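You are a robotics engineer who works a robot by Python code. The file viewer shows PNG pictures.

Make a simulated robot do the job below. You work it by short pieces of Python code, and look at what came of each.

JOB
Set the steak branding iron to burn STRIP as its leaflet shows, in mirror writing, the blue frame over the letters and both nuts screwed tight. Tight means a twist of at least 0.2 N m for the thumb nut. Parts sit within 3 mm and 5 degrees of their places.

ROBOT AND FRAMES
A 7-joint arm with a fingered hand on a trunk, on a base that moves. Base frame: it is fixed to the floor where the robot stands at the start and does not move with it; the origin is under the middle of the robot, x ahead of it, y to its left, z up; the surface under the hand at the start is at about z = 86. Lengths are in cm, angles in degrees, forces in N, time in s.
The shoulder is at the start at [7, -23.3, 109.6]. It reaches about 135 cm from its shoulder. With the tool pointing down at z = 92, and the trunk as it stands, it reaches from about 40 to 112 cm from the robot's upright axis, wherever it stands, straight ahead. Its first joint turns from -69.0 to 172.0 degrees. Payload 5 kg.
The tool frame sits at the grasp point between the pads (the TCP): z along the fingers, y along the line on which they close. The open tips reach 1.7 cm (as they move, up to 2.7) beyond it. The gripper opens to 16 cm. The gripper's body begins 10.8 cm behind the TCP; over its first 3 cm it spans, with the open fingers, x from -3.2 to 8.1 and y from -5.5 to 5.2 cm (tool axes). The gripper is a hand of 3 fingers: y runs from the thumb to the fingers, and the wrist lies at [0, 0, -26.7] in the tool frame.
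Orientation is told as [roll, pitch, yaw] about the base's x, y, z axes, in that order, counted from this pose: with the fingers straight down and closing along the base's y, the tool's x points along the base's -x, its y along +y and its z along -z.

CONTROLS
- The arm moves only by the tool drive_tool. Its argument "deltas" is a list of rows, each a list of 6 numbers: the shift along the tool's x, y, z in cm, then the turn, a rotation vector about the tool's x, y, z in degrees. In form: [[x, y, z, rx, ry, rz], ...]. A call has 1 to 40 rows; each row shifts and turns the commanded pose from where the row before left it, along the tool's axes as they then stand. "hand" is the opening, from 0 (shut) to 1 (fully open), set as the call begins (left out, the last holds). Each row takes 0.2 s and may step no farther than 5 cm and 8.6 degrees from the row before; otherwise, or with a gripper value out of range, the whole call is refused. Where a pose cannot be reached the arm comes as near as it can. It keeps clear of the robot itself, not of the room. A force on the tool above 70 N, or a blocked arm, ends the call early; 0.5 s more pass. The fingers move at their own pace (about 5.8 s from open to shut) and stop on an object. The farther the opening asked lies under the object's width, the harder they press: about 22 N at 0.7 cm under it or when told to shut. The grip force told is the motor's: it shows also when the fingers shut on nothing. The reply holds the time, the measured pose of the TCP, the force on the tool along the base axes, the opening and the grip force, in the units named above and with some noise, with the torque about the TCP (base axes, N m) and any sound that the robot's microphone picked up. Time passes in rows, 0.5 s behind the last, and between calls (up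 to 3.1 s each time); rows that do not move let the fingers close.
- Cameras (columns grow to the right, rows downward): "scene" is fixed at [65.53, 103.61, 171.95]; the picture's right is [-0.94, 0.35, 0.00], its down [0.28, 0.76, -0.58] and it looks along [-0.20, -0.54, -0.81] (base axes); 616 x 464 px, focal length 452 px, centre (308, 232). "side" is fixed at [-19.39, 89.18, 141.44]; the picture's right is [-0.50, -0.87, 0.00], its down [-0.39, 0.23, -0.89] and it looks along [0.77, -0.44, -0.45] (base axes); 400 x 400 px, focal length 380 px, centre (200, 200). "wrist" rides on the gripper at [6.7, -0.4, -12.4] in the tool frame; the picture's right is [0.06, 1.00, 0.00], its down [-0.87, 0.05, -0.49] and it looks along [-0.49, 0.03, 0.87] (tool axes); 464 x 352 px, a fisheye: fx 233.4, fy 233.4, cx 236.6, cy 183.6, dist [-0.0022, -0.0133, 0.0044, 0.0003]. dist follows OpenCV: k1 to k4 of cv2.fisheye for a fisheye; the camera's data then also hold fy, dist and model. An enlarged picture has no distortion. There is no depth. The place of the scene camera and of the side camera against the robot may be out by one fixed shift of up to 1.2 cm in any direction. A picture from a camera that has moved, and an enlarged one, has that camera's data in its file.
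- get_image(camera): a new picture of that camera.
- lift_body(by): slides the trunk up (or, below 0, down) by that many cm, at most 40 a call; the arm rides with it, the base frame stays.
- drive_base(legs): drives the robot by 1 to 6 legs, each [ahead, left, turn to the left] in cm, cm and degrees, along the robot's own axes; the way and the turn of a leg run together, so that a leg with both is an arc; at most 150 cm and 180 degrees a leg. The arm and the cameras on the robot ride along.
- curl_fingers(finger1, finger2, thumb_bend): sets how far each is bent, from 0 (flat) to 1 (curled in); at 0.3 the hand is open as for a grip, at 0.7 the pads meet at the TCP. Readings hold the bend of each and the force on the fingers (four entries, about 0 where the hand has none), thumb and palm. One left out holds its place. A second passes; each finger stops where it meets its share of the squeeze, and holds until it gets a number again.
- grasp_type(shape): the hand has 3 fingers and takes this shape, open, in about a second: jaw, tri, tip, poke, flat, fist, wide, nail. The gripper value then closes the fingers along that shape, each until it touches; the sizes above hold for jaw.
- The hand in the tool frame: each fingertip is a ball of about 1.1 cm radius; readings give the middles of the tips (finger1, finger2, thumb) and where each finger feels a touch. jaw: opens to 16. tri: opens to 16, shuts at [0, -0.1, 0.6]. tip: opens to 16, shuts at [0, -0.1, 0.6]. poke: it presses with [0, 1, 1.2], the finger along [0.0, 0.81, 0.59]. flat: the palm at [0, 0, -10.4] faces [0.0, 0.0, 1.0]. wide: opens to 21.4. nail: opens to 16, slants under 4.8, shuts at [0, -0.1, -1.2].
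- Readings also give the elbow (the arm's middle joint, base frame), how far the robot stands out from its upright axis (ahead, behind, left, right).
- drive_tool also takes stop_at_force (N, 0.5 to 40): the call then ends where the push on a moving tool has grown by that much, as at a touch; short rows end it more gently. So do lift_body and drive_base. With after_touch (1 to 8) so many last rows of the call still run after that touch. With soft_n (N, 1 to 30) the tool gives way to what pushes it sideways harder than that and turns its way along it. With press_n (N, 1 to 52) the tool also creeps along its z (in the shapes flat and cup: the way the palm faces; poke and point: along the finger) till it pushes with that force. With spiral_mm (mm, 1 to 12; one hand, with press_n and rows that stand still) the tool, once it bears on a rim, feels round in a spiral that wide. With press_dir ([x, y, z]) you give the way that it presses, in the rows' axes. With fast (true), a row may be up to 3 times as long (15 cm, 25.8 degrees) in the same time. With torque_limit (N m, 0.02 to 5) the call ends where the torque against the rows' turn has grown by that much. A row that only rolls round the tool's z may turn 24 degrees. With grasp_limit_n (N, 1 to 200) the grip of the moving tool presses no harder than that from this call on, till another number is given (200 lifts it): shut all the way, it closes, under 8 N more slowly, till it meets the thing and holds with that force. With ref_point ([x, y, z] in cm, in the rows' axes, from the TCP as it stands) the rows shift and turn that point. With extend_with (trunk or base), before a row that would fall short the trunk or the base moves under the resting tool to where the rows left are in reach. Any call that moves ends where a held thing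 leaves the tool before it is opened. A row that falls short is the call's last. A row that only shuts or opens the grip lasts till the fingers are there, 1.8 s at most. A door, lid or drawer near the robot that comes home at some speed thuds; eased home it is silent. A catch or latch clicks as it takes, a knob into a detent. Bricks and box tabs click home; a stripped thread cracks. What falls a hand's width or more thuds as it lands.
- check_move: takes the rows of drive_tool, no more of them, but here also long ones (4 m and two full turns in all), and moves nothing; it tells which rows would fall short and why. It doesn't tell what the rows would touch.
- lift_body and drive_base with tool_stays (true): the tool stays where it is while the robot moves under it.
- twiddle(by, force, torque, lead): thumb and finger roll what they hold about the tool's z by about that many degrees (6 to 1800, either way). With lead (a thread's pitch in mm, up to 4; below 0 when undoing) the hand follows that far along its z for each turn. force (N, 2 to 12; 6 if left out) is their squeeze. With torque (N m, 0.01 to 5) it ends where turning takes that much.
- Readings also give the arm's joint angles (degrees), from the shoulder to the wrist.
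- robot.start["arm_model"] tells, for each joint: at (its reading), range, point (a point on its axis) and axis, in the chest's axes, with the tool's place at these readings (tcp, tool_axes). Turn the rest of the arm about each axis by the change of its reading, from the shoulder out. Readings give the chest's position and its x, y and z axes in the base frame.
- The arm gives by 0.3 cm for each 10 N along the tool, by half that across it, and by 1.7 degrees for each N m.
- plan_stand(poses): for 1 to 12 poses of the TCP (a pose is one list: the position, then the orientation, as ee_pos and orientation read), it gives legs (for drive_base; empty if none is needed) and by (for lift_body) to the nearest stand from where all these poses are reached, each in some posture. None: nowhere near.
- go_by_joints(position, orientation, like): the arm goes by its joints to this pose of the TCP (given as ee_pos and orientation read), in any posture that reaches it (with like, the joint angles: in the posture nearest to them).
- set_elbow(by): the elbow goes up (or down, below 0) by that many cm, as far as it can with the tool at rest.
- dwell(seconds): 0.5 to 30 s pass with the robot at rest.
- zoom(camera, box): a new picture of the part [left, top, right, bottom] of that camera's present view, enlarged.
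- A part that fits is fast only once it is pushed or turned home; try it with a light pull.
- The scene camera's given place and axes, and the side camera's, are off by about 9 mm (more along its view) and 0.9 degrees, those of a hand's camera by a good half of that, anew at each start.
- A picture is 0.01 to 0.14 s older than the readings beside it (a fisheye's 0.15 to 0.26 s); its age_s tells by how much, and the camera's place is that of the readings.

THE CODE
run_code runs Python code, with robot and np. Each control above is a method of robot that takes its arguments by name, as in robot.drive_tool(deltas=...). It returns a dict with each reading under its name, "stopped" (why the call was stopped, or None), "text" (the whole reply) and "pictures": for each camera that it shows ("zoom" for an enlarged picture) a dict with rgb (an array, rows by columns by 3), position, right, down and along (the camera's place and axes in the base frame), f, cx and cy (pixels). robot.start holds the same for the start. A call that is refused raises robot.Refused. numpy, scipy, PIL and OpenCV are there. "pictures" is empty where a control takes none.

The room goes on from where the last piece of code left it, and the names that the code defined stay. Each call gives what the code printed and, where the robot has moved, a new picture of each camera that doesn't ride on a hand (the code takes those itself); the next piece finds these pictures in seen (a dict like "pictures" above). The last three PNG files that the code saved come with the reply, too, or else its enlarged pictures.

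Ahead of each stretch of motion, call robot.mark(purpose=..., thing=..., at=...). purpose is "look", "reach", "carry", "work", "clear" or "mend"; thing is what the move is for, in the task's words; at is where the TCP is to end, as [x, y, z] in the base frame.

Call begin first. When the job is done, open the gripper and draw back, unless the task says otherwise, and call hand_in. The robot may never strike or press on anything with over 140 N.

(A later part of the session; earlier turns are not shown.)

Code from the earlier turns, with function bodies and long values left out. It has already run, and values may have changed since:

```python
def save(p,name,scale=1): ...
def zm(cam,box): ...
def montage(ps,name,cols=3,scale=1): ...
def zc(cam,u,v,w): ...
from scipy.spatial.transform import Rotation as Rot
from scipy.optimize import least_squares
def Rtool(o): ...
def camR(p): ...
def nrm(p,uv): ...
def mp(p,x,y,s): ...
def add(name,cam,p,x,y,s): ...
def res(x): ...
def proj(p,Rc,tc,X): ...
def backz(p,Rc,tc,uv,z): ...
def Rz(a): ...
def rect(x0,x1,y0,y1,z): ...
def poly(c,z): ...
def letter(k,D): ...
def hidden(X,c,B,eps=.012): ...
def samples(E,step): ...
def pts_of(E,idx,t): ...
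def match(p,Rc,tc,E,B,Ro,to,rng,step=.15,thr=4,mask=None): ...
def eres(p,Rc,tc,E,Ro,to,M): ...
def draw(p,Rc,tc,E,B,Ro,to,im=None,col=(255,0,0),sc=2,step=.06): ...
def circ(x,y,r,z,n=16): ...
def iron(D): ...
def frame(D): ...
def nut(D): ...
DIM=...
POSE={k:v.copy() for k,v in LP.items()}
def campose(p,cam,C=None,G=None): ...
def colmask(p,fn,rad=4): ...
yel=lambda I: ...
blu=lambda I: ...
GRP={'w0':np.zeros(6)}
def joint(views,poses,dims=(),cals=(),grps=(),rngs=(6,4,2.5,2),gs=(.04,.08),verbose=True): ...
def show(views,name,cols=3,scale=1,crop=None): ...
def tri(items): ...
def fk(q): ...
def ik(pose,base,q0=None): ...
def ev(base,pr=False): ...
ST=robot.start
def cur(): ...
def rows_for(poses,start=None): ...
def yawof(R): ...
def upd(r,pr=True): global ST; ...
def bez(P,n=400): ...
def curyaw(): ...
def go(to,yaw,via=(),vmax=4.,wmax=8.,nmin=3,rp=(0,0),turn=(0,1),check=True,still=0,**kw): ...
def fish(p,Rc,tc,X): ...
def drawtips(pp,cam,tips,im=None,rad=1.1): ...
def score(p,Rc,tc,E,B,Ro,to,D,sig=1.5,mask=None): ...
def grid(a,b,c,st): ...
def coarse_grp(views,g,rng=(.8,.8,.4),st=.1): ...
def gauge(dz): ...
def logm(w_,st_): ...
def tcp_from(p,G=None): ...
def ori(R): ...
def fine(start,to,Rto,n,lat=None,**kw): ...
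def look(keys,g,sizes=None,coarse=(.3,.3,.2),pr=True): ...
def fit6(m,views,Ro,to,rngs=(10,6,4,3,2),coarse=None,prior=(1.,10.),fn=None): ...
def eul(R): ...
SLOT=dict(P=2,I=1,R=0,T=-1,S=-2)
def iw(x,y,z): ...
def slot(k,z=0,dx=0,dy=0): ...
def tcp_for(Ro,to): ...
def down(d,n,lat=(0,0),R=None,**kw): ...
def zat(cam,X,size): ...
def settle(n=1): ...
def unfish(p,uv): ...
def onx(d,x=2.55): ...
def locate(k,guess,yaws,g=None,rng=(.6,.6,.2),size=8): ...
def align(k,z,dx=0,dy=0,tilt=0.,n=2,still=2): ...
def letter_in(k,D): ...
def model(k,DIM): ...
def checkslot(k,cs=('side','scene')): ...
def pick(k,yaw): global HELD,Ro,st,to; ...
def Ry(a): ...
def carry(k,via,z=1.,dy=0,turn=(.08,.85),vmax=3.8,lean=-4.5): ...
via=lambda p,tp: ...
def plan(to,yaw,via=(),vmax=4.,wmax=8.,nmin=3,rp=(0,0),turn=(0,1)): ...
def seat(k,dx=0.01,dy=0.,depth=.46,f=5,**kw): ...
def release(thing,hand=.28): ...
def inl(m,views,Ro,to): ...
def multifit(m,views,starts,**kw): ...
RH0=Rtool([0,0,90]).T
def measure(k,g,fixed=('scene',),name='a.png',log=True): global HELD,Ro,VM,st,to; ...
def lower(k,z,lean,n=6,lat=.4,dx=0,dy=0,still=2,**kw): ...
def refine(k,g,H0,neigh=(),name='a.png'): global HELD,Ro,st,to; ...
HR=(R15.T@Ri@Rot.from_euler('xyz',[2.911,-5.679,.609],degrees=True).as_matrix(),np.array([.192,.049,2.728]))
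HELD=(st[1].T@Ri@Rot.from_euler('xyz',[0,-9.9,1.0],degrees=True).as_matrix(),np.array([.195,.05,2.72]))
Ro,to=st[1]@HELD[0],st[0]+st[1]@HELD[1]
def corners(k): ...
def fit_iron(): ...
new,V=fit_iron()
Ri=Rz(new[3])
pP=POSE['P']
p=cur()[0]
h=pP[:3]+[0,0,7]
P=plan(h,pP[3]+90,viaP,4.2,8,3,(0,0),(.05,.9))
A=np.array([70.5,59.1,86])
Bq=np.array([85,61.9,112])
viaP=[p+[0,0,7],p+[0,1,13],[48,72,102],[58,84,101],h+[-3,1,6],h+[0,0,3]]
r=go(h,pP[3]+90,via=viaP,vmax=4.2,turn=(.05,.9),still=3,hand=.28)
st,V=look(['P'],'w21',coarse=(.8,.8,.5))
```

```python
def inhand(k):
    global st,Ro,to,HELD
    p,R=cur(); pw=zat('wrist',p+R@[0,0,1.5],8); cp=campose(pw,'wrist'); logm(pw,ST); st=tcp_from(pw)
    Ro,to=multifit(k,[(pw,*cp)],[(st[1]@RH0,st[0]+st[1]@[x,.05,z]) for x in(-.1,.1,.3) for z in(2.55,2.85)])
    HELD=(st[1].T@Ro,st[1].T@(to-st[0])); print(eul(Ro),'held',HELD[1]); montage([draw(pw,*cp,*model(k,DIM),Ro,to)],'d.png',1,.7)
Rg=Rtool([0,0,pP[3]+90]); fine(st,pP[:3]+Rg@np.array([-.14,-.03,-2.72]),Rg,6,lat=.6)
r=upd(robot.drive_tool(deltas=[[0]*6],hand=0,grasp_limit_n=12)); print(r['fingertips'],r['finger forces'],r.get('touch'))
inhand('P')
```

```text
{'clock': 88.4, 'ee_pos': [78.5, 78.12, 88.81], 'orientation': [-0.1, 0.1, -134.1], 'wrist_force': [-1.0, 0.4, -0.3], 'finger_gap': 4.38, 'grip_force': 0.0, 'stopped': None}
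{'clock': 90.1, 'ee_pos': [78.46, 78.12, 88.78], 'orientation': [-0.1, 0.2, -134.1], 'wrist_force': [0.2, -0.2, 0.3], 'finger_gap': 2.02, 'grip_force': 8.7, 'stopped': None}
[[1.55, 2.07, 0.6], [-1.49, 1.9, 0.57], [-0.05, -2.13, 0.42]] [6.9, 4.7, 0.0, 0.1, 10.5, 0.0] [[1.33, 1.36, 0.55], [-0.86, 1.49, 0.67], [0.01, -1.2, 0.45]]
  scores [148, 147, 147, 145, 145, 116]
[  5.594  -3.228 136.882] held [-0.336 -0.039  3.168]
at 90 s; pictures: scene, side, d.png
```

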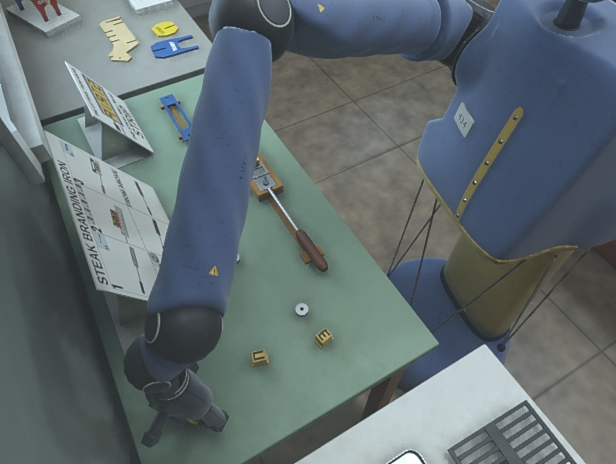

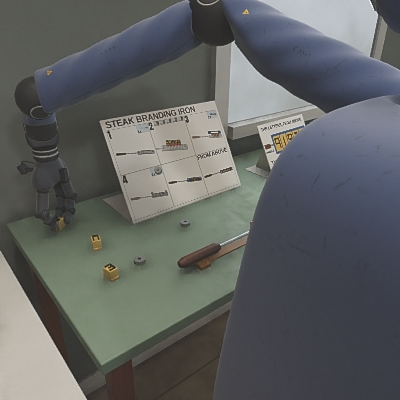

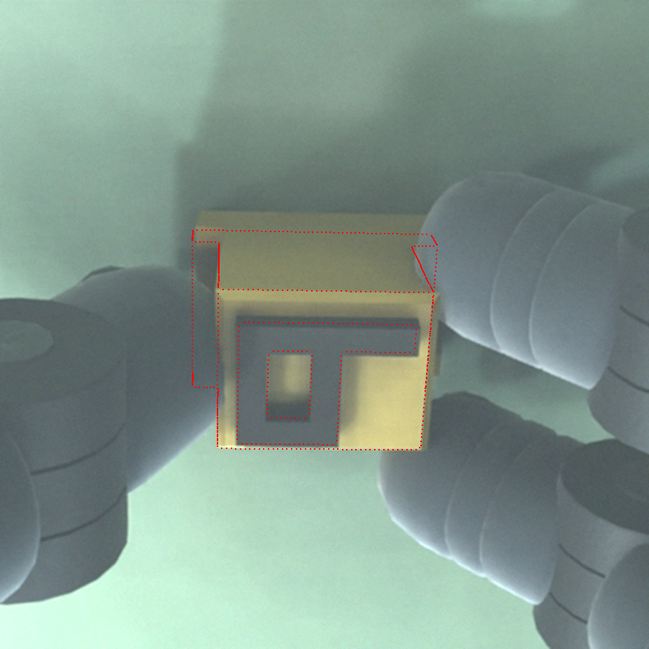

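```python
HELD=HR
carry('P',lambda p,tp:[p+[0,0,8],p+[-3,1,12],[58,84,101],[48,72,101],tp+[0,4,5],tp+[0,0,2.5]],z=3.0,dy=.1,vmax=4.2,turn=(.1,.92),lean=-4.5)
measure('P','w22')
```

```text
[50.123 25.226 95.018] [-3.706 -0.582 96.617]
[[ 1.458  8.488  6.191]
 [ 0.853  5.401  5.673]
 [ 0.431  2.959  5.094]
 [ 0.158  1.198  4.421]
 [ 0.021  0.248  3.611]
 [-0.     0.1    3.   ]]
{'clock': 96.4, 'ee_pos': [49.82, 25.39, 95.06], 'orientation': [-3.6, -0.5, 96.4], 'wrist_force': [-1.0, -0.1, -2.1], 'finger_gap': 1.61, 'grip_force': 12.2, 'stopped': None}
[[1.52, 2.25, 0.62], [-1.56, 1.27, 0.51], [0.03, -1.83, 0.53]] [[1.47, 1.41, 0.6], [-0.62, 1.18, 0.47], [0.24, -0.96, 0.49]] [10.2, 0.9, 0.1, 0.0, 10.0, 0.0] [127.4, 52.8, -119.0, 136.8, -74.1, 12.6, -15.9]
[('iron', 'wrist', 257, 0.47)]
w22 [-0.084 -0.116 -0.131 -0.009  0.009 -0.024]
  scores [99, 77, 75, 74, 67, 63, 60]
off [-0.334  0.381  2.352] [-4.917 -5.773  5.634]
tcp [49.789 25.305 95.101] [-3.701 -0.501 96.464] held [0.044 0.119 3.457]
at 96 s; pictures: scene, side, a.png
```

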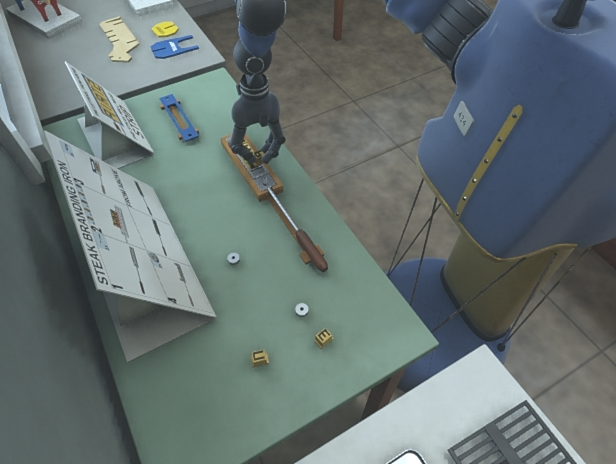

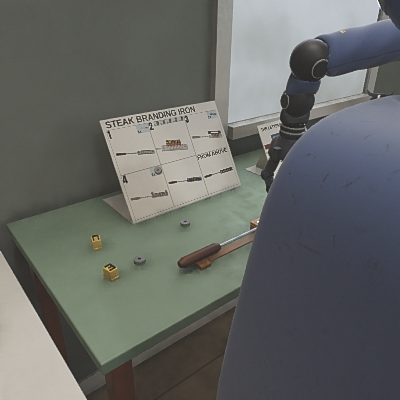

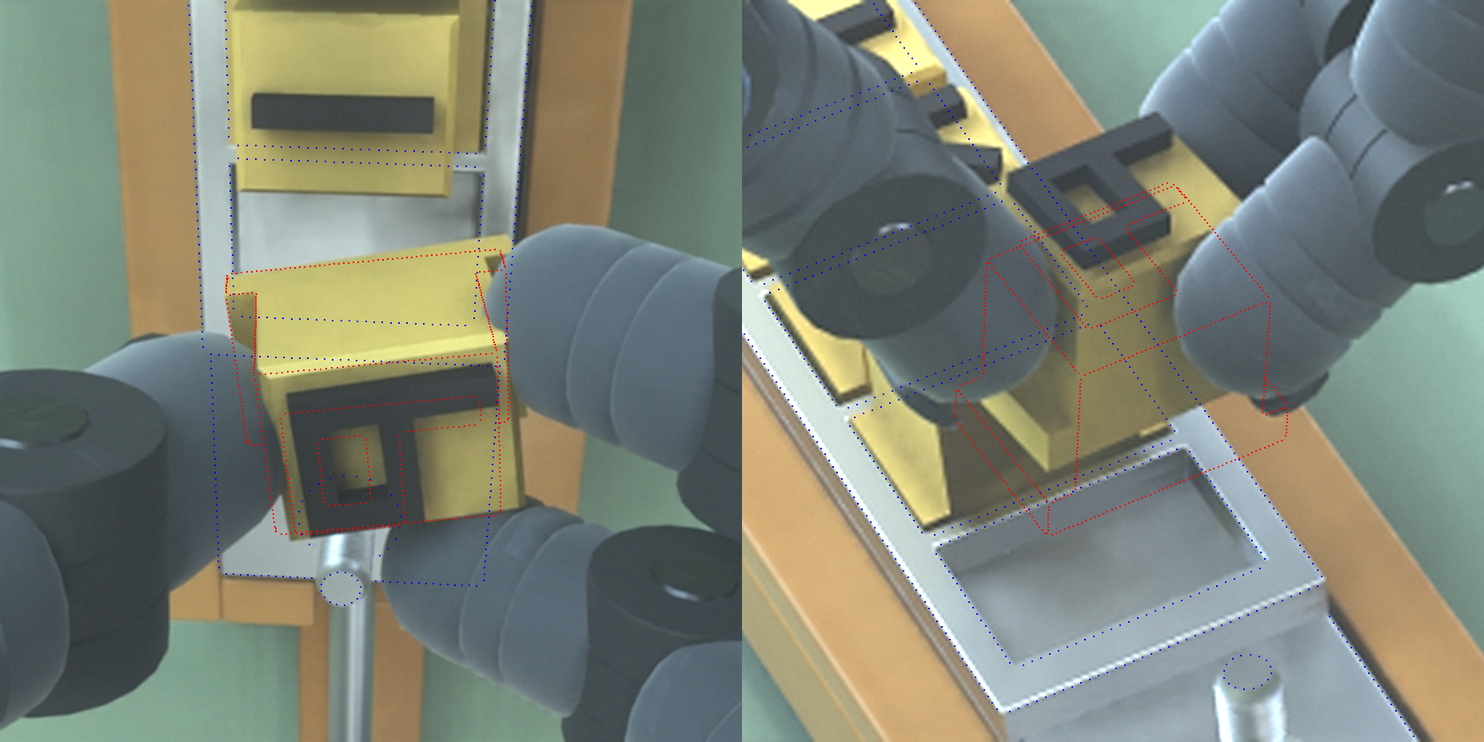

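```python
g='w22'; pw=zat('wrist',st[0]+st[1]@[.3,0,1.5],8); pp=zat('scene',st[0]+st[1]@[.3,0,1.5],8)
vs=[(pw,*campose(pw,'wrist',G=GRP[g])),(pp,*campose(pp,'scene'))]
Ro,to=multifit('P',vs[:1],[(st[1]@RH0@Rz(a),st[0]+st[1]@[x,y,2.75]) for a in(10,14) for x in(.3,.5) for y in(.1,.3)])
print(Ri.T@(to-slot('P')),eul(Ri.T@Ro)); HELD=(st[1].T@Ro,st[1].T@(to-st[0])); print(HELD[1])
refine('P',g,HELD,'IRTS')
```

```text
scores [282, 282, 205, 205, 197, 170, 122, 81]
[-0.461  0.056  3.061] [-2.028 -7.116  8.682]
[0.368 0.185 2.74 ]
[('iron', 'wrist', 255, 0.44)]
w22 [-0.083 -0.117 -0.132 -0.01   0.009 -0.023]
off [-0.455  0.07   3.037] [-2.002 -7.196  8.712] held [0.354 0.182 2.763] [(317, 0.24), (290, 0.47)]
at 96 s; pictures: a.png
```

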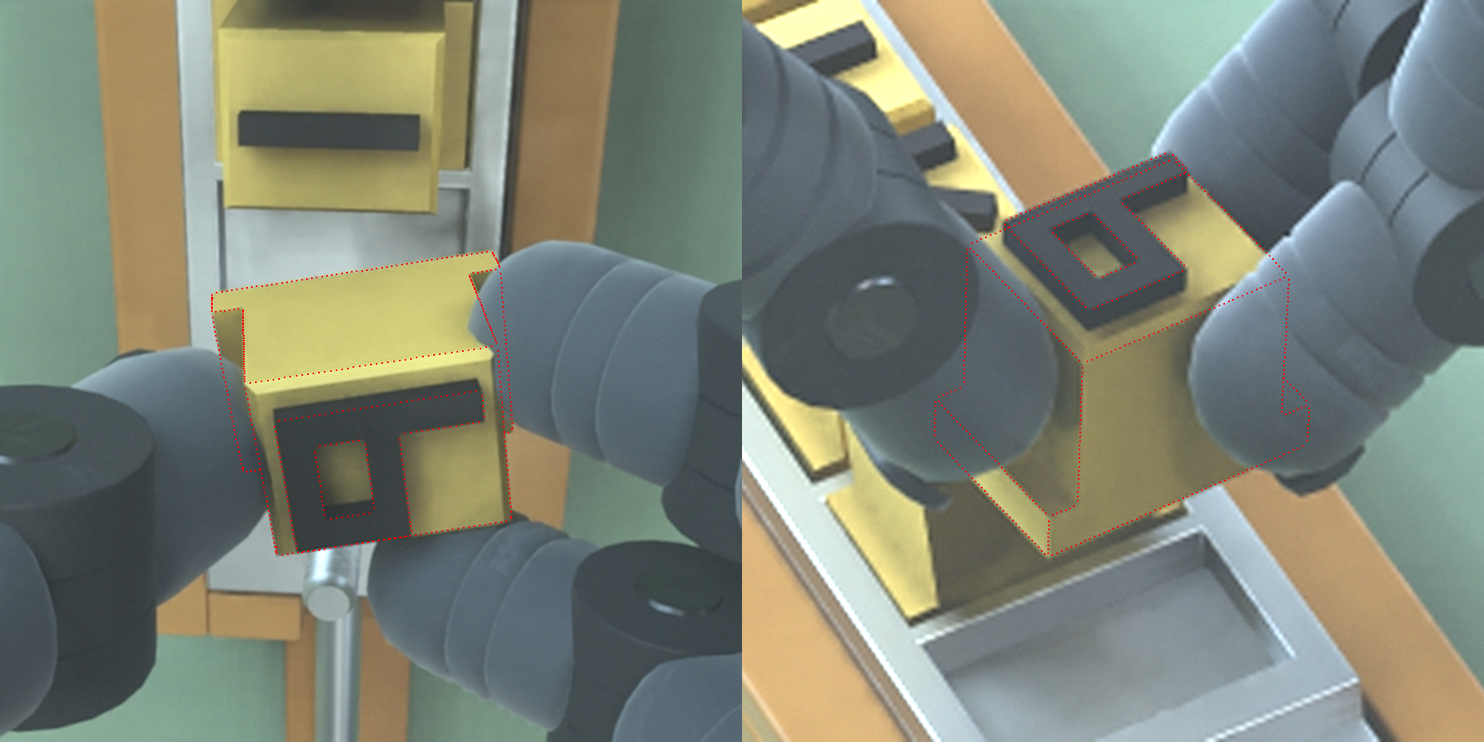

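```python
lower('P',.45,-3,n=7,lat=.4,dy=.03,stop_at_force=5); print(ST['finger forces'],ST['touch'],ST['fingertips'],ST.get('mean force'))
refine('P','w23',HELD,'IRTS'); corners('P')
```

```text
{'clock': 98.5, 'ee_pos': [50.67, 25.39, 92.52], 'orientation': [0.7, -1.7, 87.7], 'wrist_force': [0.1, 1.0, -0.8], 'finger_gap': 1.61, 'grip_force': 12.0, 'stopped': None}
[10.2, 0.9, 0.0, 0.0, 10.1, 0.0] [[1.33, 1.4, 0.65], [-0.62, 1.21, 0.52], [0.17, -0.92, 0.46]] [[1.52, 2.25, 0.62], [-1.56, 1.27, 0.51], [0.03, -1.83, 0.53]] [0.03, 0.17, -1.06]
[('iron', 'wrist', 245, 0.39)]
w23 [-0.065  0.127 -0.     0.011  0.005 -0.019]
off [0.092 0.14  0.639] [ 0.053 -3.268 -0.61 ] held [0.396 0.161 2.687] [(279, 0.46), (277, 0.58)]
(-1, -1) [-1.582 -0.906  0.543]
(-1, 1) [-1.559  1.22   0.545]
(1, -1) [ 1.743 -0.941  0.733]
(1, 1) [1.765 1.185 0.735]
at 99 s; pictures: scene, side, a.png
```

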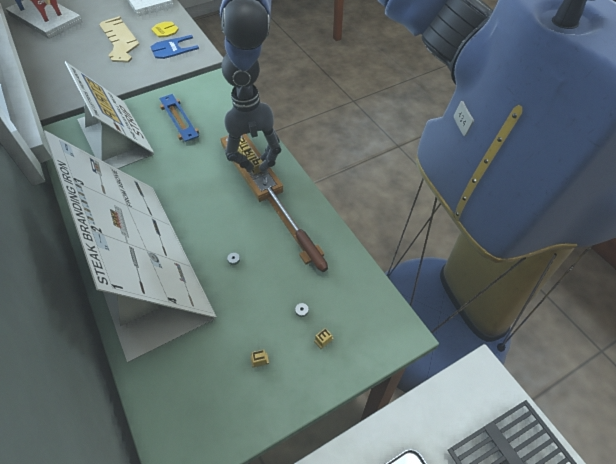

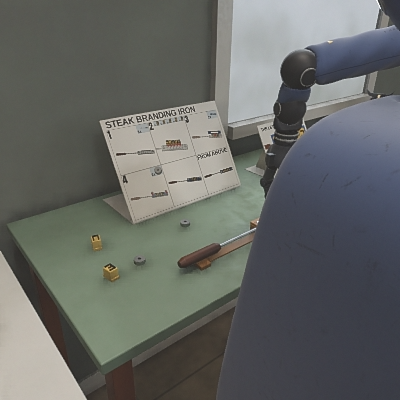

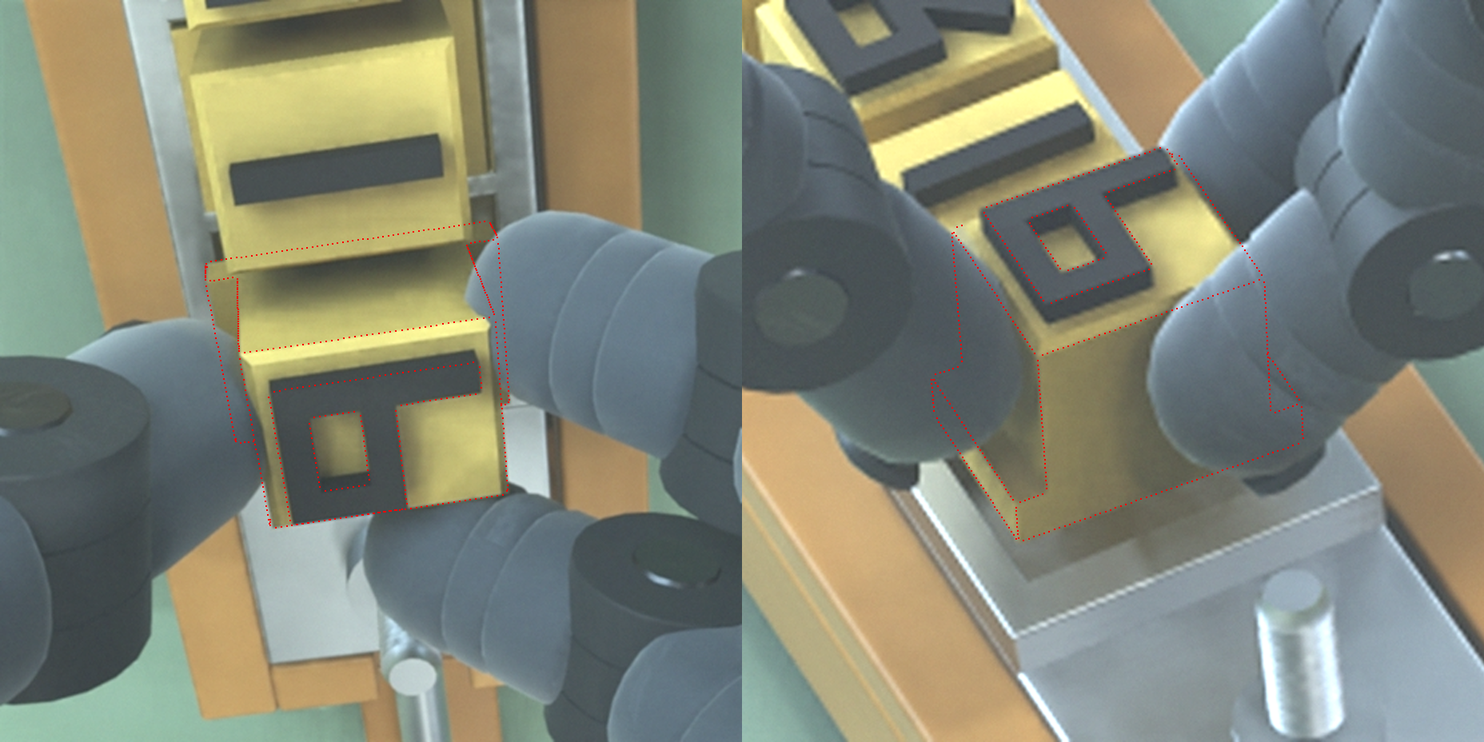

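```python
align('P',.28,n=2,still=3); refine('P','w24',HELD,'IRTS','b.png'); corners('P'); print(ST['finger forces'],ST.get('mean force'))
off=Ri.T@(to-slot('P'))
if abs(off[0])<.07 and abs(off[1])<.07: seat('P',0.,depth=.48,f=6)
```

```text
{'clock': 99.6, 'ee_pos': [50.62, 25.19, 92.25], 'orientation': [0.7, -1.8, 88.2], 'wrist_force': [0.1, -0.8, -1.7], 'finger_gap': 1.61, 'grip_force': 12.1, 'stopped': None}
[('iron', 'wrist', 248, 0.27)]
w24 [-0.081  0.069  0.051  0.01   0.007 -0.028]
off [-0.031 -0.003  0.229] [ 0.211 -3.148  0.166] held [0.372 0.172 2.713] [(269, 0.25), (271, 0.46)]
(-1, -1) [-1.691 -1.071  0.133]
(-1, 1) [-1.697  1.055  0.141]
(1, -1) [ 1.634 -1.062  0.316]
(1, 1) [1.628 1.064 0.324]
[10.2, 0.9, 0.1, 0.0, 10.1, 0.1] [0.02, 0.09, -1.22]
{'clock': 100.9, 'ee_pos': [50.58, 25.09, 91.52], 'orientation': [0.7, -1.8, 88.2], 'wrist_force': [2.6, 0.8, 0.6], 'finger_gap': 1.63, 'grip_force': 12.1, 'stopped': None}
[[1.54, 2.11, 0.6], [-1.56, 1.27, 0.51], [0.03, -1.83, 0.53]] [9.5, 0.9, 0.1, 0.0, 12.3, 0.0] [[1.4, 1.41, 0.49], [-0.64, 1.13, 0.53], [0.2, -1.06, 0.53]] foot now -0.5014545566824182
at 101 s; pictures: scene, side, b.png, a.png
```

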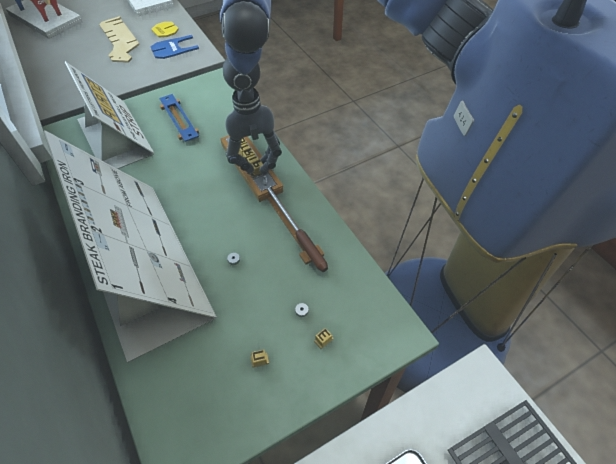

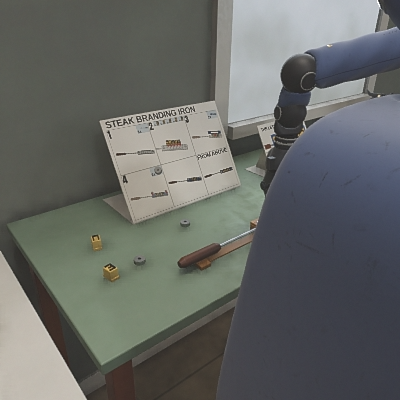

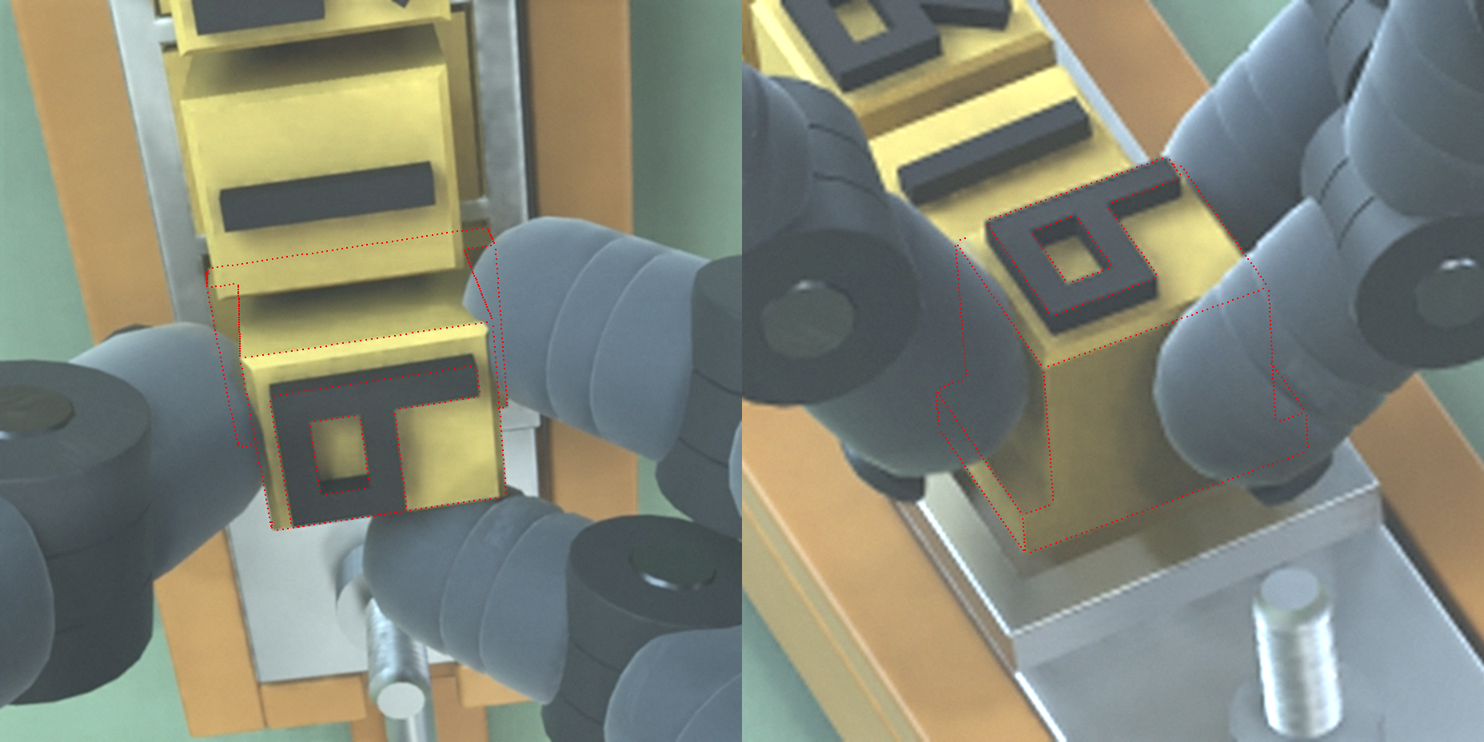

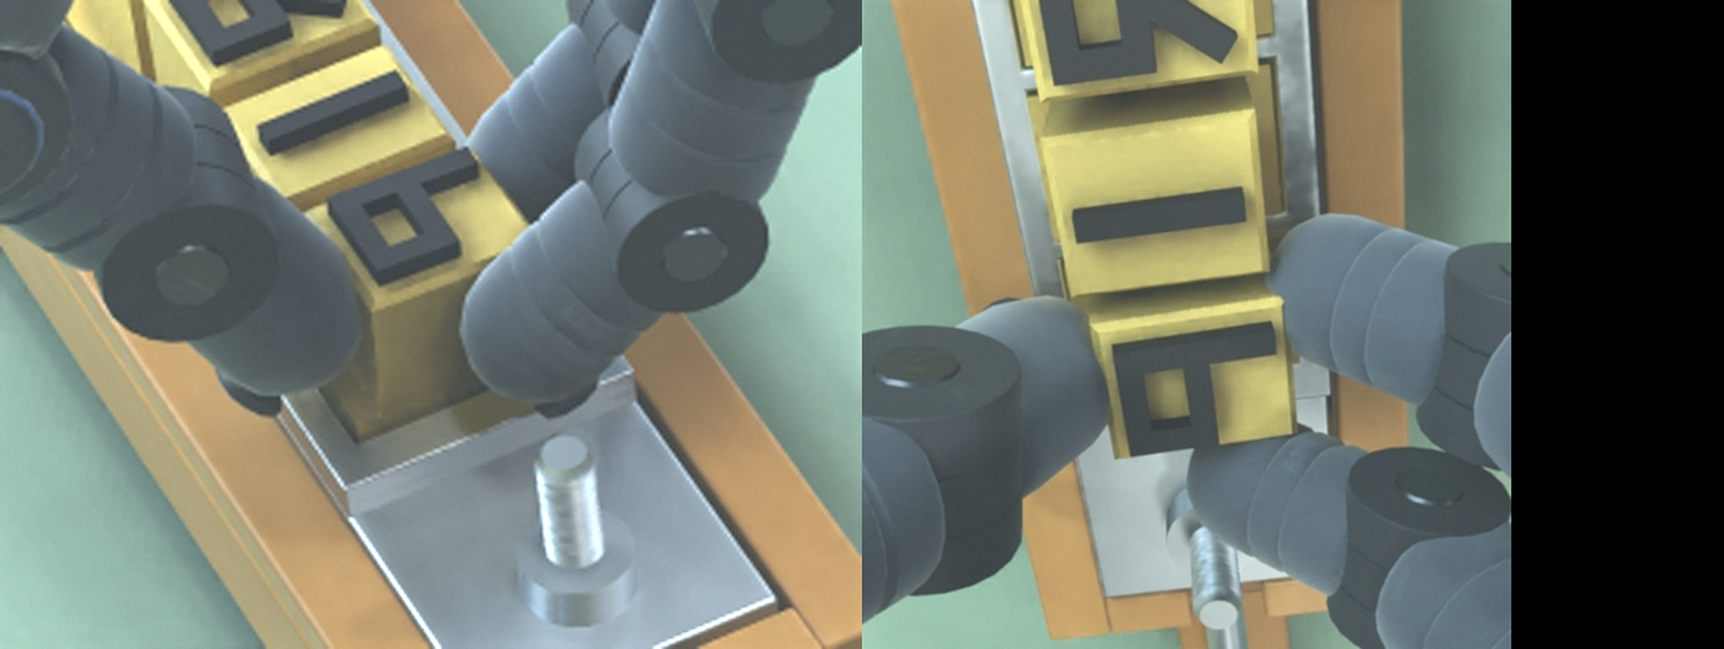

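```python
release('letter P',.27)
pF=POSE['frame']; robot.mark(purpose='reach',thing='blue frame',at=[pF[0],pF[1],88.0])
p=cur()[0]; h=pF[:3]+[0,0,4]
r=go(h,pF[3]+90,via=[p+[0,0,7],p+[0,-1,9],h+[-2,3,6],h+[0,0,3]],vmax=3.4,turn=(.15,.9),still=3,hand=6/16); print(r['joint angles'],r['fingertips'])
st,V=look(['frame'],'w25',sizes={'frame':22},coarse=(.5,.5,.4)); print('frame in tool',st[1].T@(pF[:3]-st[0])); show(V,'a.png',1,.9)
montage([zat('scene',slot('R',.5),14)],'b.png',1,1.8)
new,_=fit_iron()
```

```text
{'clock': 102.1, 'ee_pos': [50.43, 25.18, 91.62], 'orientation': [0.8, -1.8, 88.1], 'wrist_force': [-0.4, 0.4, 0.3], 'finger_gap': 4.47, 'grip_force': 0.1, 'stopped': None}
{'clock': 106.2, 'ee_pos': [65.67, -5.96, 91.42], 'orientation': [0.0, -0.1, 99.4], 'wrist_force': [-0.6, -0.8, 0.4], 'finger_gap': 5.97, 'grip_force': 0.0, 'stopped': None}
[128.4, 62.6, -134.3, 98.7, -78.5, 14.7, -68.6] [[1.46, 3.97, 0.56], [-1.4, 4.01, 0.56], [0.05, -4.1, 0.5]]
[('frame', 'wrist', 292, 0.25)]
w25 [-0.006  0.211 -0.014  0.014  0.    -0.019]
tcp by sight [65.625 -5.851 91.404] [-0.013  0.05  99.363] mount [  6.717  -0.354 -12.472]
frame in tool [0.081 0.279 3.839]
iron moved [ 0.018 -0.014  0.   ] 0.11816153342837765 [327, 385]
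at 106 s; pictures: scene, side, a.png, b.png
```

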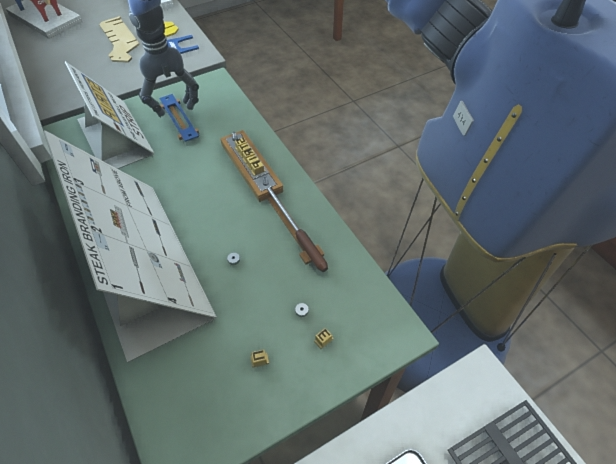

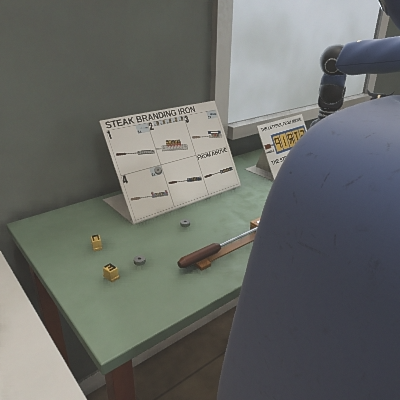

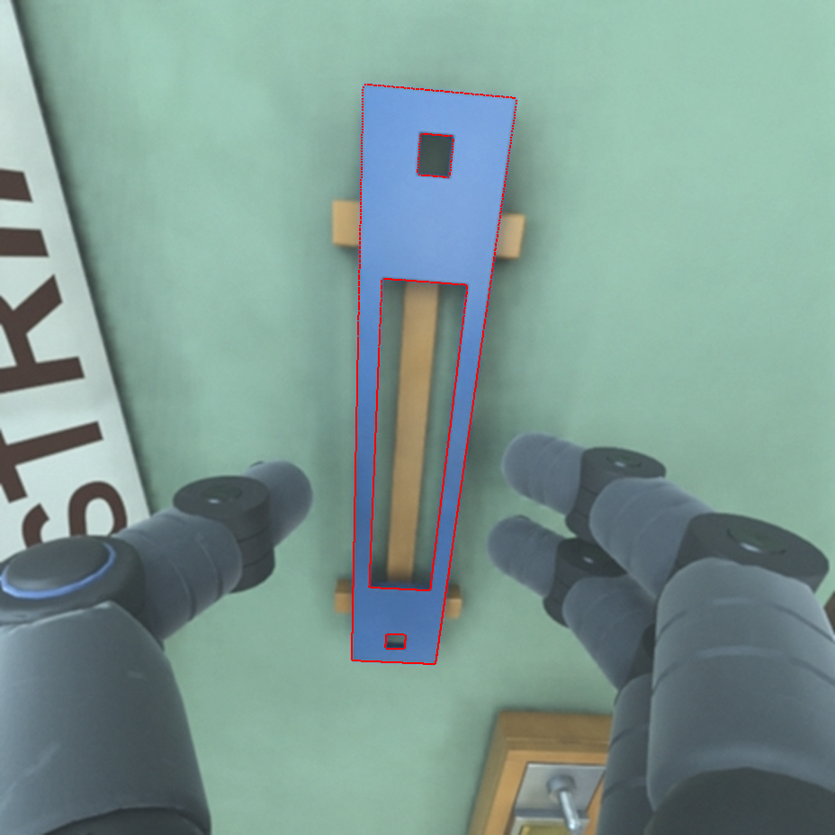

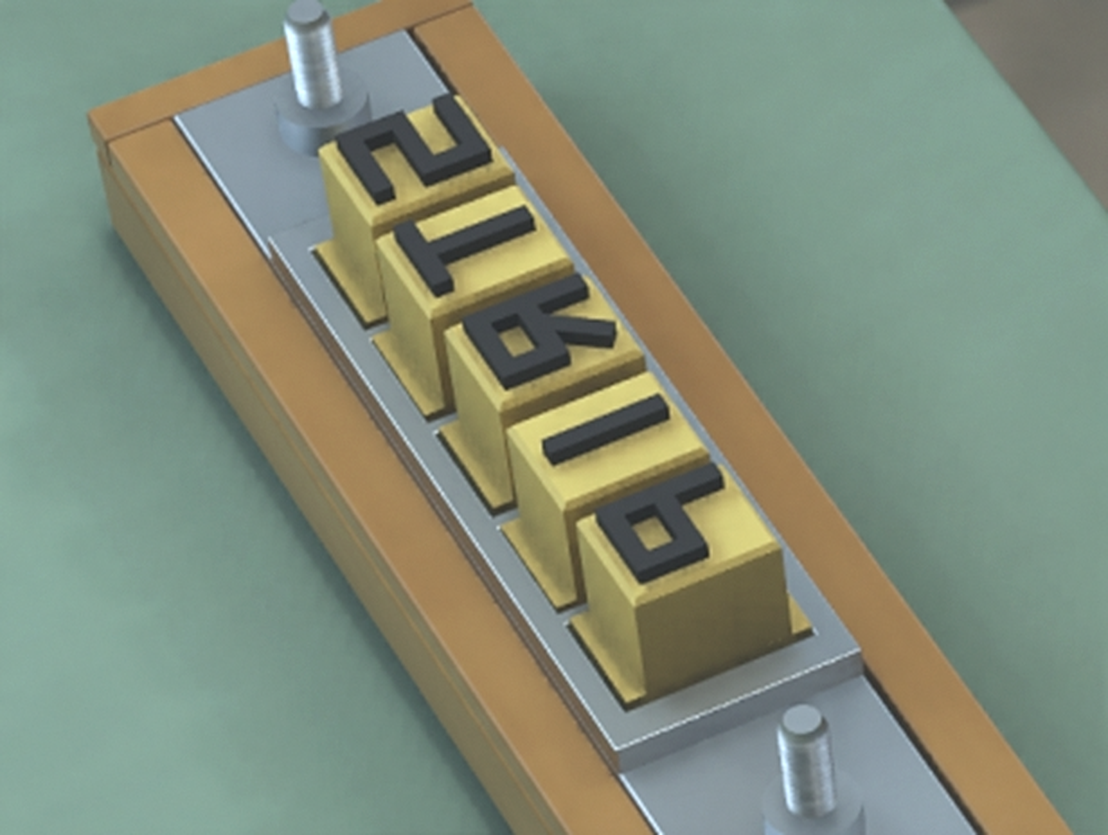

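```python
POSE['iron']=new; Ri=Rz(new[3])
Rg=Rtool([0,0,pF[3]+90]); tg=pF[:3]+Rg@np.array([0,.03,0]); tg[2]=87.95
p,R=st; rv=Rot.from_matrix(R.T@Rg).as_rotvec()
P=[(p+(tg-p)*[b,b,a],R@Rot.from_rotvec(rv*b).as_matrix()) for a,b in zip([.12,.27,.42,.57,.72,.85,.94,1],[.3,.6,.9,1,1,1,1,1])]
r=upd(robot.drive_tool(deltas=rows_for(P,st)+[[0]*6]*2,stop_at_force=3,hand=5.2/16)); print(r['finger forces'],r['fingertips'],r.get('touch'),r.get('mean force'))
st,V=look(['frame'],'w26',sizes={'frame':22},coarse=(.3,.3,.3)); print('frame in tool',st[1].T@(pF[:3]-st[0]))
montage([zat('scene',pF[:3],10),zat('wrist',pF[:3],10)],'a.png',2,1.4)
```

```text
{'clock': 108.5, 'ee_pos': [65.32, -6.07, 87.99], 'orientation': [0.1, -0.1, 99.4], 'wrist_force': [-0.3, 0.1, -0.6], 'finger_gap': 5.16, 'grip_force': 0.0, 'stopped': None}
[0.0, 0.0, 0.0, 0.0, 0.1, 0.1] [[1.47, 3.66, 0.66], [-1.49, 3.69, 0.6], [0.03, -3.84, 0.5]] None [-0.01, 0.39, -0.19]
[('frame', 'wrist', 289, 0.25)]
w26 [-0.003  0.111  0.039  0.005  0.    -0.021]
tcp by sight [65.294 -5.983 87.898] [ 0.046  0.001 99.374] mount [  6.653  -0.374 -12.332]
frame in tool [ 0.008 -0.07   0.333]
at 108 s; pictures: scene, side, a.png
```

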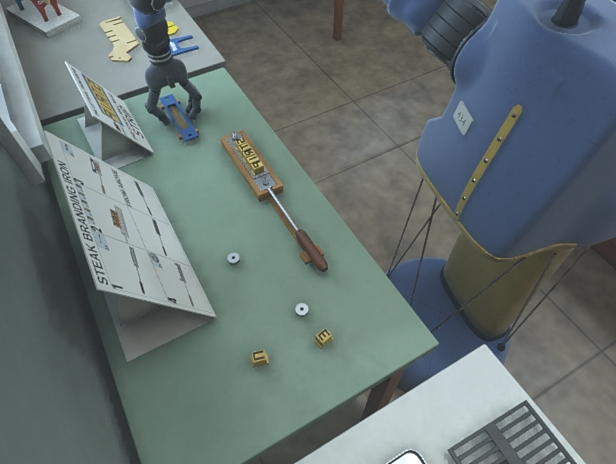

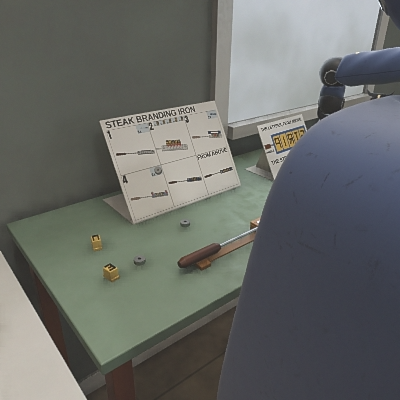

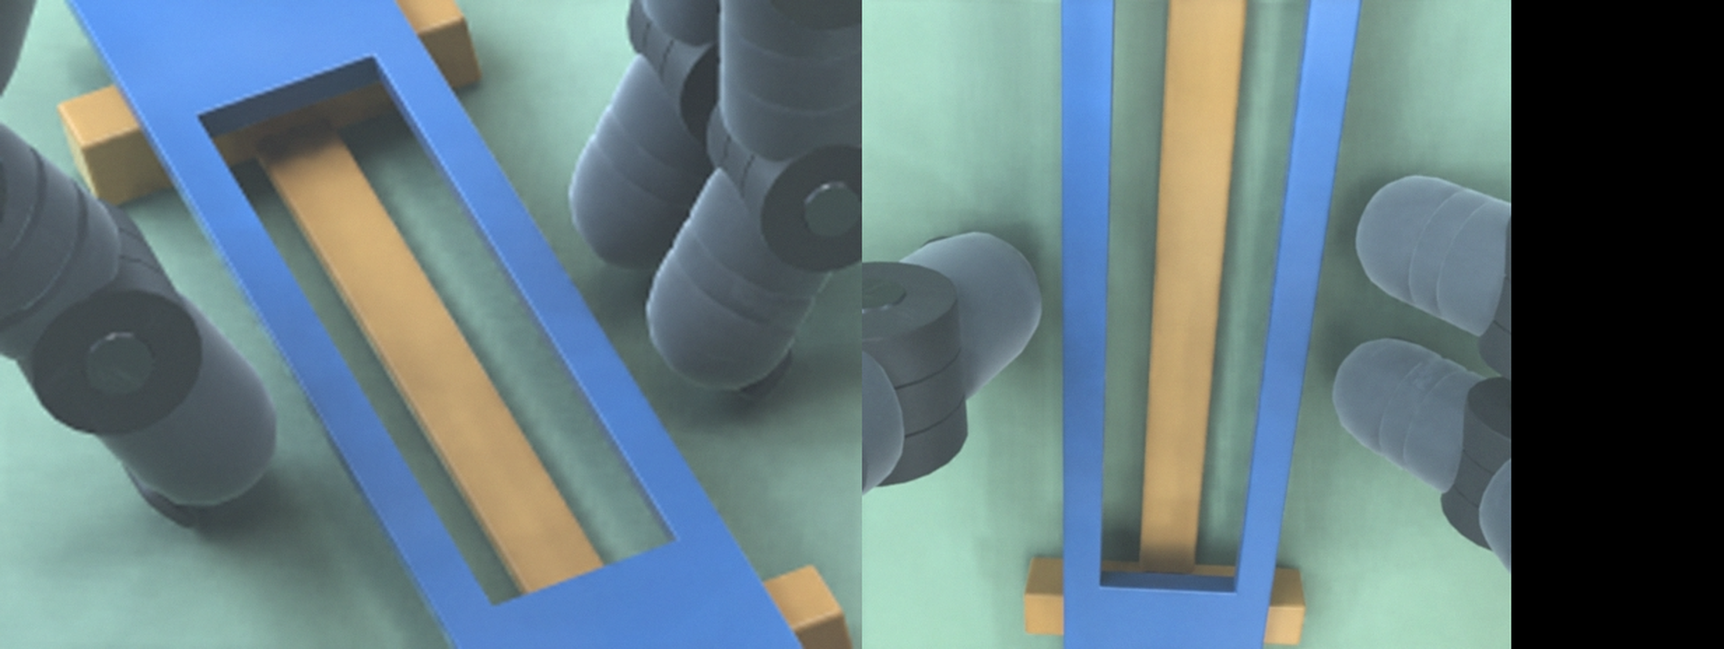

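```python
r=upd(robot.drive_tool(deltas=[[0]*6]*2,hand=0,grasp_limit_n=14)); print(r['fingertips'],r['finger forces'],r.get('touch'),r.get('mean force'))
def frame_views(Ro,to,G=None):
    vs=[]
    for y in(-7,6):
        q=zat('wrist',to+Ro@[0,y,0],10); vs.append((q,*campose(q,'wrist',G=G)))
    for y in(-7,7):
        q=zat('scene',to+Ro@[0,y,0],10); vs.append((q,*campose(q,'scene')))
    return vs
vs=frame_views(Rz(pF[3]),pF[:3],GRP['w26']); st=tcp_from(vs[0][0],GRP['w26'])
Ro,to=fit6('frame',vs[:2],Rz(pF[3]),pF[:3],coarse=(.2,.2,.1)); HELD=(st[1].T@Ro,st[1].T@(to-st[0])); print(to-pF[:3],eul(Ro),HELD[1])
montage([draw(*v,*model('frame',DIM),Ro,to)[:,-1080:][:,:928] for v in vs],'a.png',2,.7)
```

```text
{'clock': 110.0, 'ee_pos': [65.32, -6.08, 87.96], 'orientation': [0.1, -0.1, 99.4], 'wrist_force': [0.0, 0.5, 0.3], 'finger_gap': 3.74, 'grip_force': 13.8, 'stopped': None}
[[1.44, 2.87, 0.58], [-1.56, 2.8, 0.65], [0.03, -3.12, 0.49]] [7.2, 5.9, 0.1, 0.0, 13.4, 0.1] [[1.55, 2.02, 0.61], [-1.53, 2.01, 0.62], [-0.01, -2.22, 0.52]] [0.04, -0.08, 0.0]
  fit frame [(284, 0.26), (273, 0.25)]
[-0.015 -0.034 -0.056] [ 0.301 -0.151  9.703] [ 0.041 -0.051  0.359]
at 110 s; pictures: scene, side, a.png
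```

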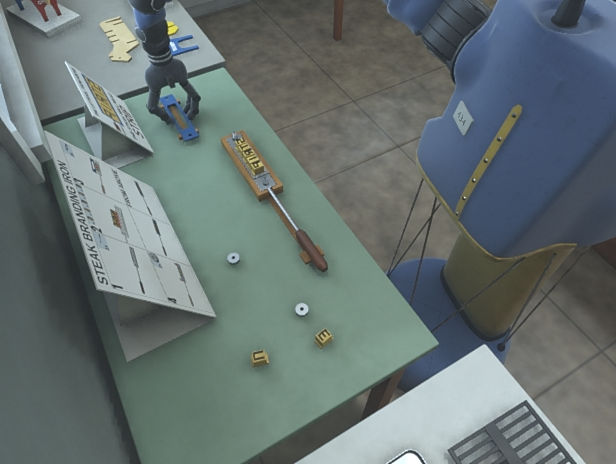

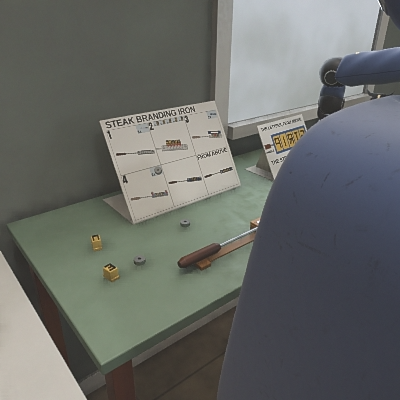

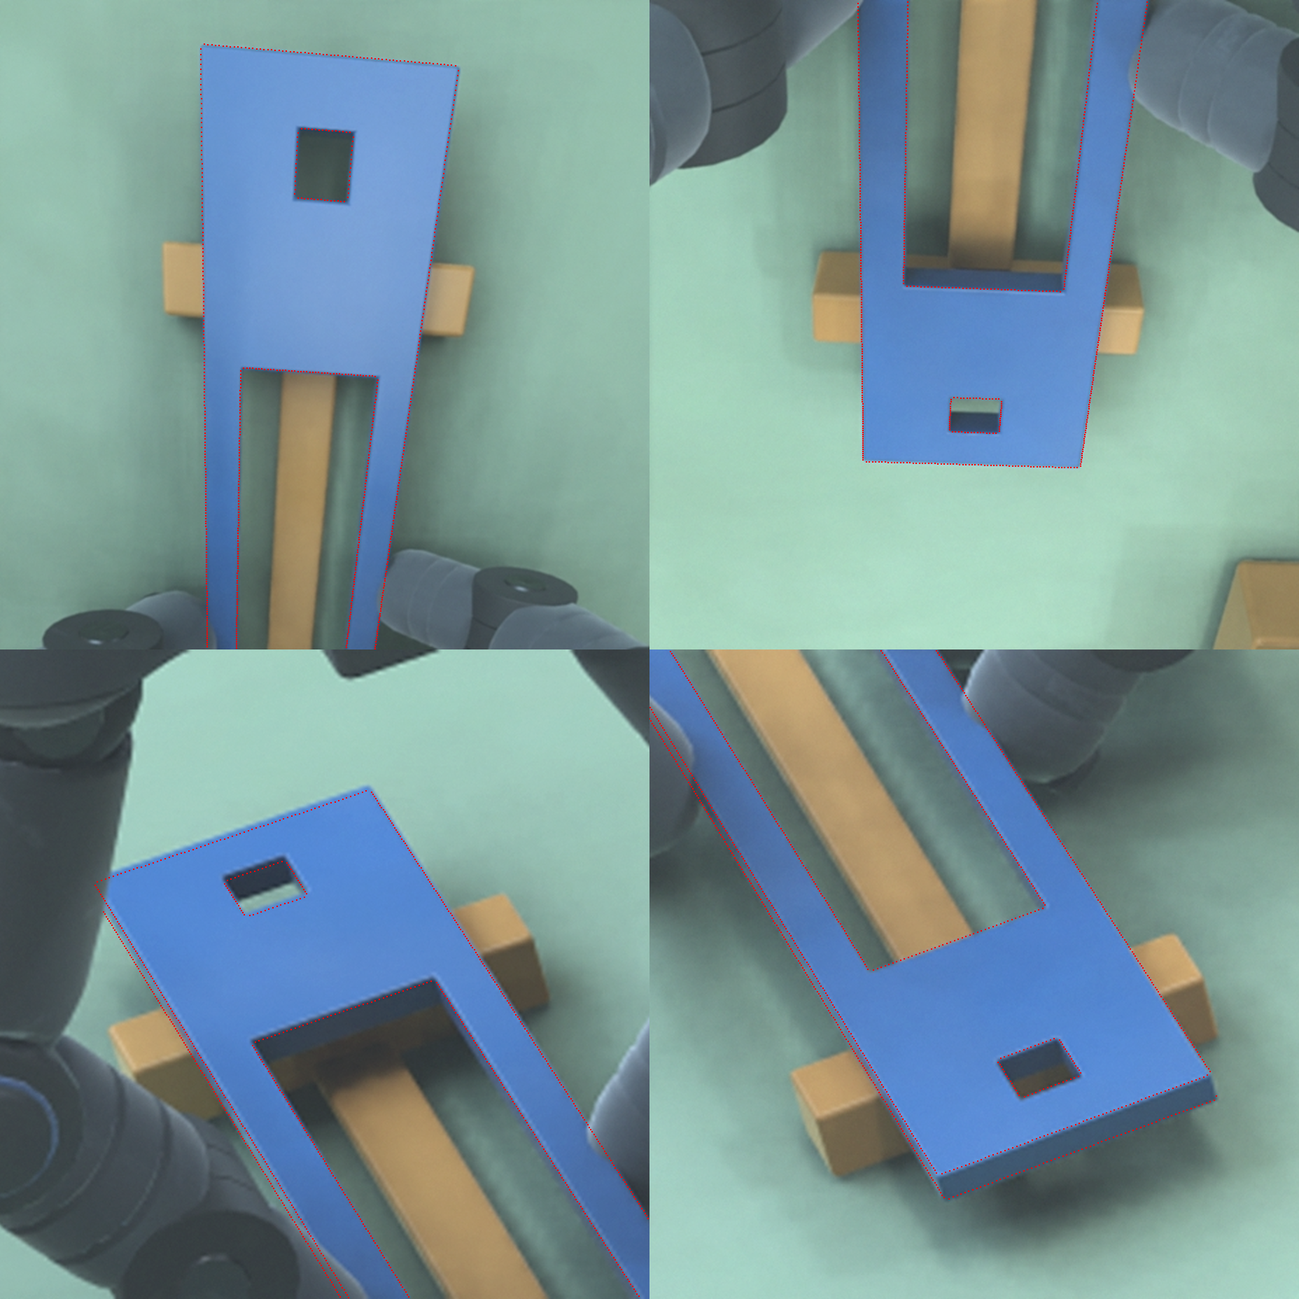

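```python
LOFF={k:np.zeros(3) for k in SLOT}
def lpose(k,x=None):
    x=LOFF[k] if x is None else x; return Rz(x[2]),np.array([x[0],SLOT[k]*DIM['iron']['pitch']+x[1],-.445])
def lboxes(ex=''):
    return np.array([(lpose(n)[1]+[-1.3,-1.06,0],lpose(n)[1]+[1.3,1.06,2.62]) for n in SLOT if n not in ex]+[(lpose(n)[1]+[-1.06,-.8,0],lpose(n)[1]+[1.06,.8,2.97]) for n in 'PRS' if n not in ex])
def fit_letters(zmin=.3,name='c.png'):
    ims=[]
    for k in SLOT:
        q=zat('scene',slot(k,1.2),6); cp=campose(q,'scene'); E,B=model(k+'_',DIM); x=LOFF[k].copy(); NB=lboxes(k)
        W=lambda x:(Ri@lpose(k,x)[0],iw(*lpose(k,x)[1]))
        D=grid(.12,.12,0,.03); x[:2]+=D[score(q,*cp,E[(E[:,:,2]>2).all(1)],B,*W(x),D@Ri.T,1.2).argmax()][:2]
        for rng in(3,2,1.5):
            Rl,tl=lpose(k,x); M=match(q,*cp,E,B,*W(x),rng,step=.08,thr=2.5,mask=lambda uv,X:(X[:,2]>zmin)&~hidden(X@Rl.T+tl,Ri.T@(cp[1]-POSE['iron'][:3]),NB))
            s_=least_squares(lambda x:eres(q,*cp,E,*W(x),M),x,loss='cauchy',f_scale=rng*.4); x=s_.x
        LOFF[k]=x; print(k,x,len(M['idx']),round(float(np.median(abs(s_.fun))),2)); ims.append(draw(q,*cp,E,B,*W(x))[100:828,250:980])
    montage(ims,name,3,.7)
fit_letters()
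tp,Rt=tcp_for(Ri,iw(0,0,3.6)); o=ori(Rt); print(tp,o)
robot.mark(purpose='carry',thing='blue frame',at=(tp-[0,0,2.7]).tolist())
p=cur()[0]; viaF=[p+[0,0,7],p+[0,0,12],tp+[1,-2,6],tp+[0,0,5],tp+[0,0,3]]
print(np.array([Ri.T@(q+Q@HELD[1]-iw(0,0,0)) for q,Q in plan(tp,o[2],viaF,2.8,8,3,o[:2])]))
r=go(tp,o[2],via=viaF,rp=o[:2],vmax=2.8,still=3); print(r['fingertips'],r['finger forces'],r.get('touch'),r.get('mean force'))
```

```text
P [-0.046 -0.054 -0.022] 326 0.24
I [ 0.027 -0.008  0.248] 228 0.24
R [-0.045 -0.05  -0.033] 255 0.23
T [ 0.031 -0.055  0.041] 249 0.25
S [-0.042 -0.011 -0.328] 313 0.24
[51.037 20.081 93.251] [ 0.208  0.296 98.891]
[[  9.905 -28.107  -0.995]
 [  9.883 -28.045   0.393]
 [  9.724 -27.598   2.417]
 [  9.178 -26.063   4.64 ]
 [  8.394 -23.852   6.117]
 [  7.524 -21.397   7.084]
 [  6.622 -18.849   7.736]
 [  5.706 -16.26    8.172]
 [  4.785 -13.65    8.442]
 [  3.86  -11.031   8.568]
 [  2.936  -8.408   8.551]
 [  2.017  -5.79    8.362]
 [  1.179  -3.399   7.955]
 [  0.515  -1.494   7.261]
 [  0.11   -0.324   6.119]
 [  0.009  -0.027   4.883]
 [  0.     -0.001   4.028]
 [  0.      0.      3.6  ]]
{'clock': 114.2, 'ee_pos': [51.0, 20.19, 93.28], 'orientation': [0.1, 0.2, 98.8], 'wrist_force': [0.1, -1.0, -1.3], 'finger_gap': 3.69, 'grip_force': 14.2, 'stopped': None}
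[[1.48, 2.79, 0.66], [-1.59, 2.95, 0.61], [0.03, -3.12, 0.49]] [6.9, 6.2, 0.1, 0.0, 13.2, 0.0] [[1.52, 1.99, 0.57], [-1.48, 1.94, 0.56], [0.03, -2.15, 0.53]] [-0.1, 0.14, -2.33]
at 114 s; pictures: scene, side, c.png
```

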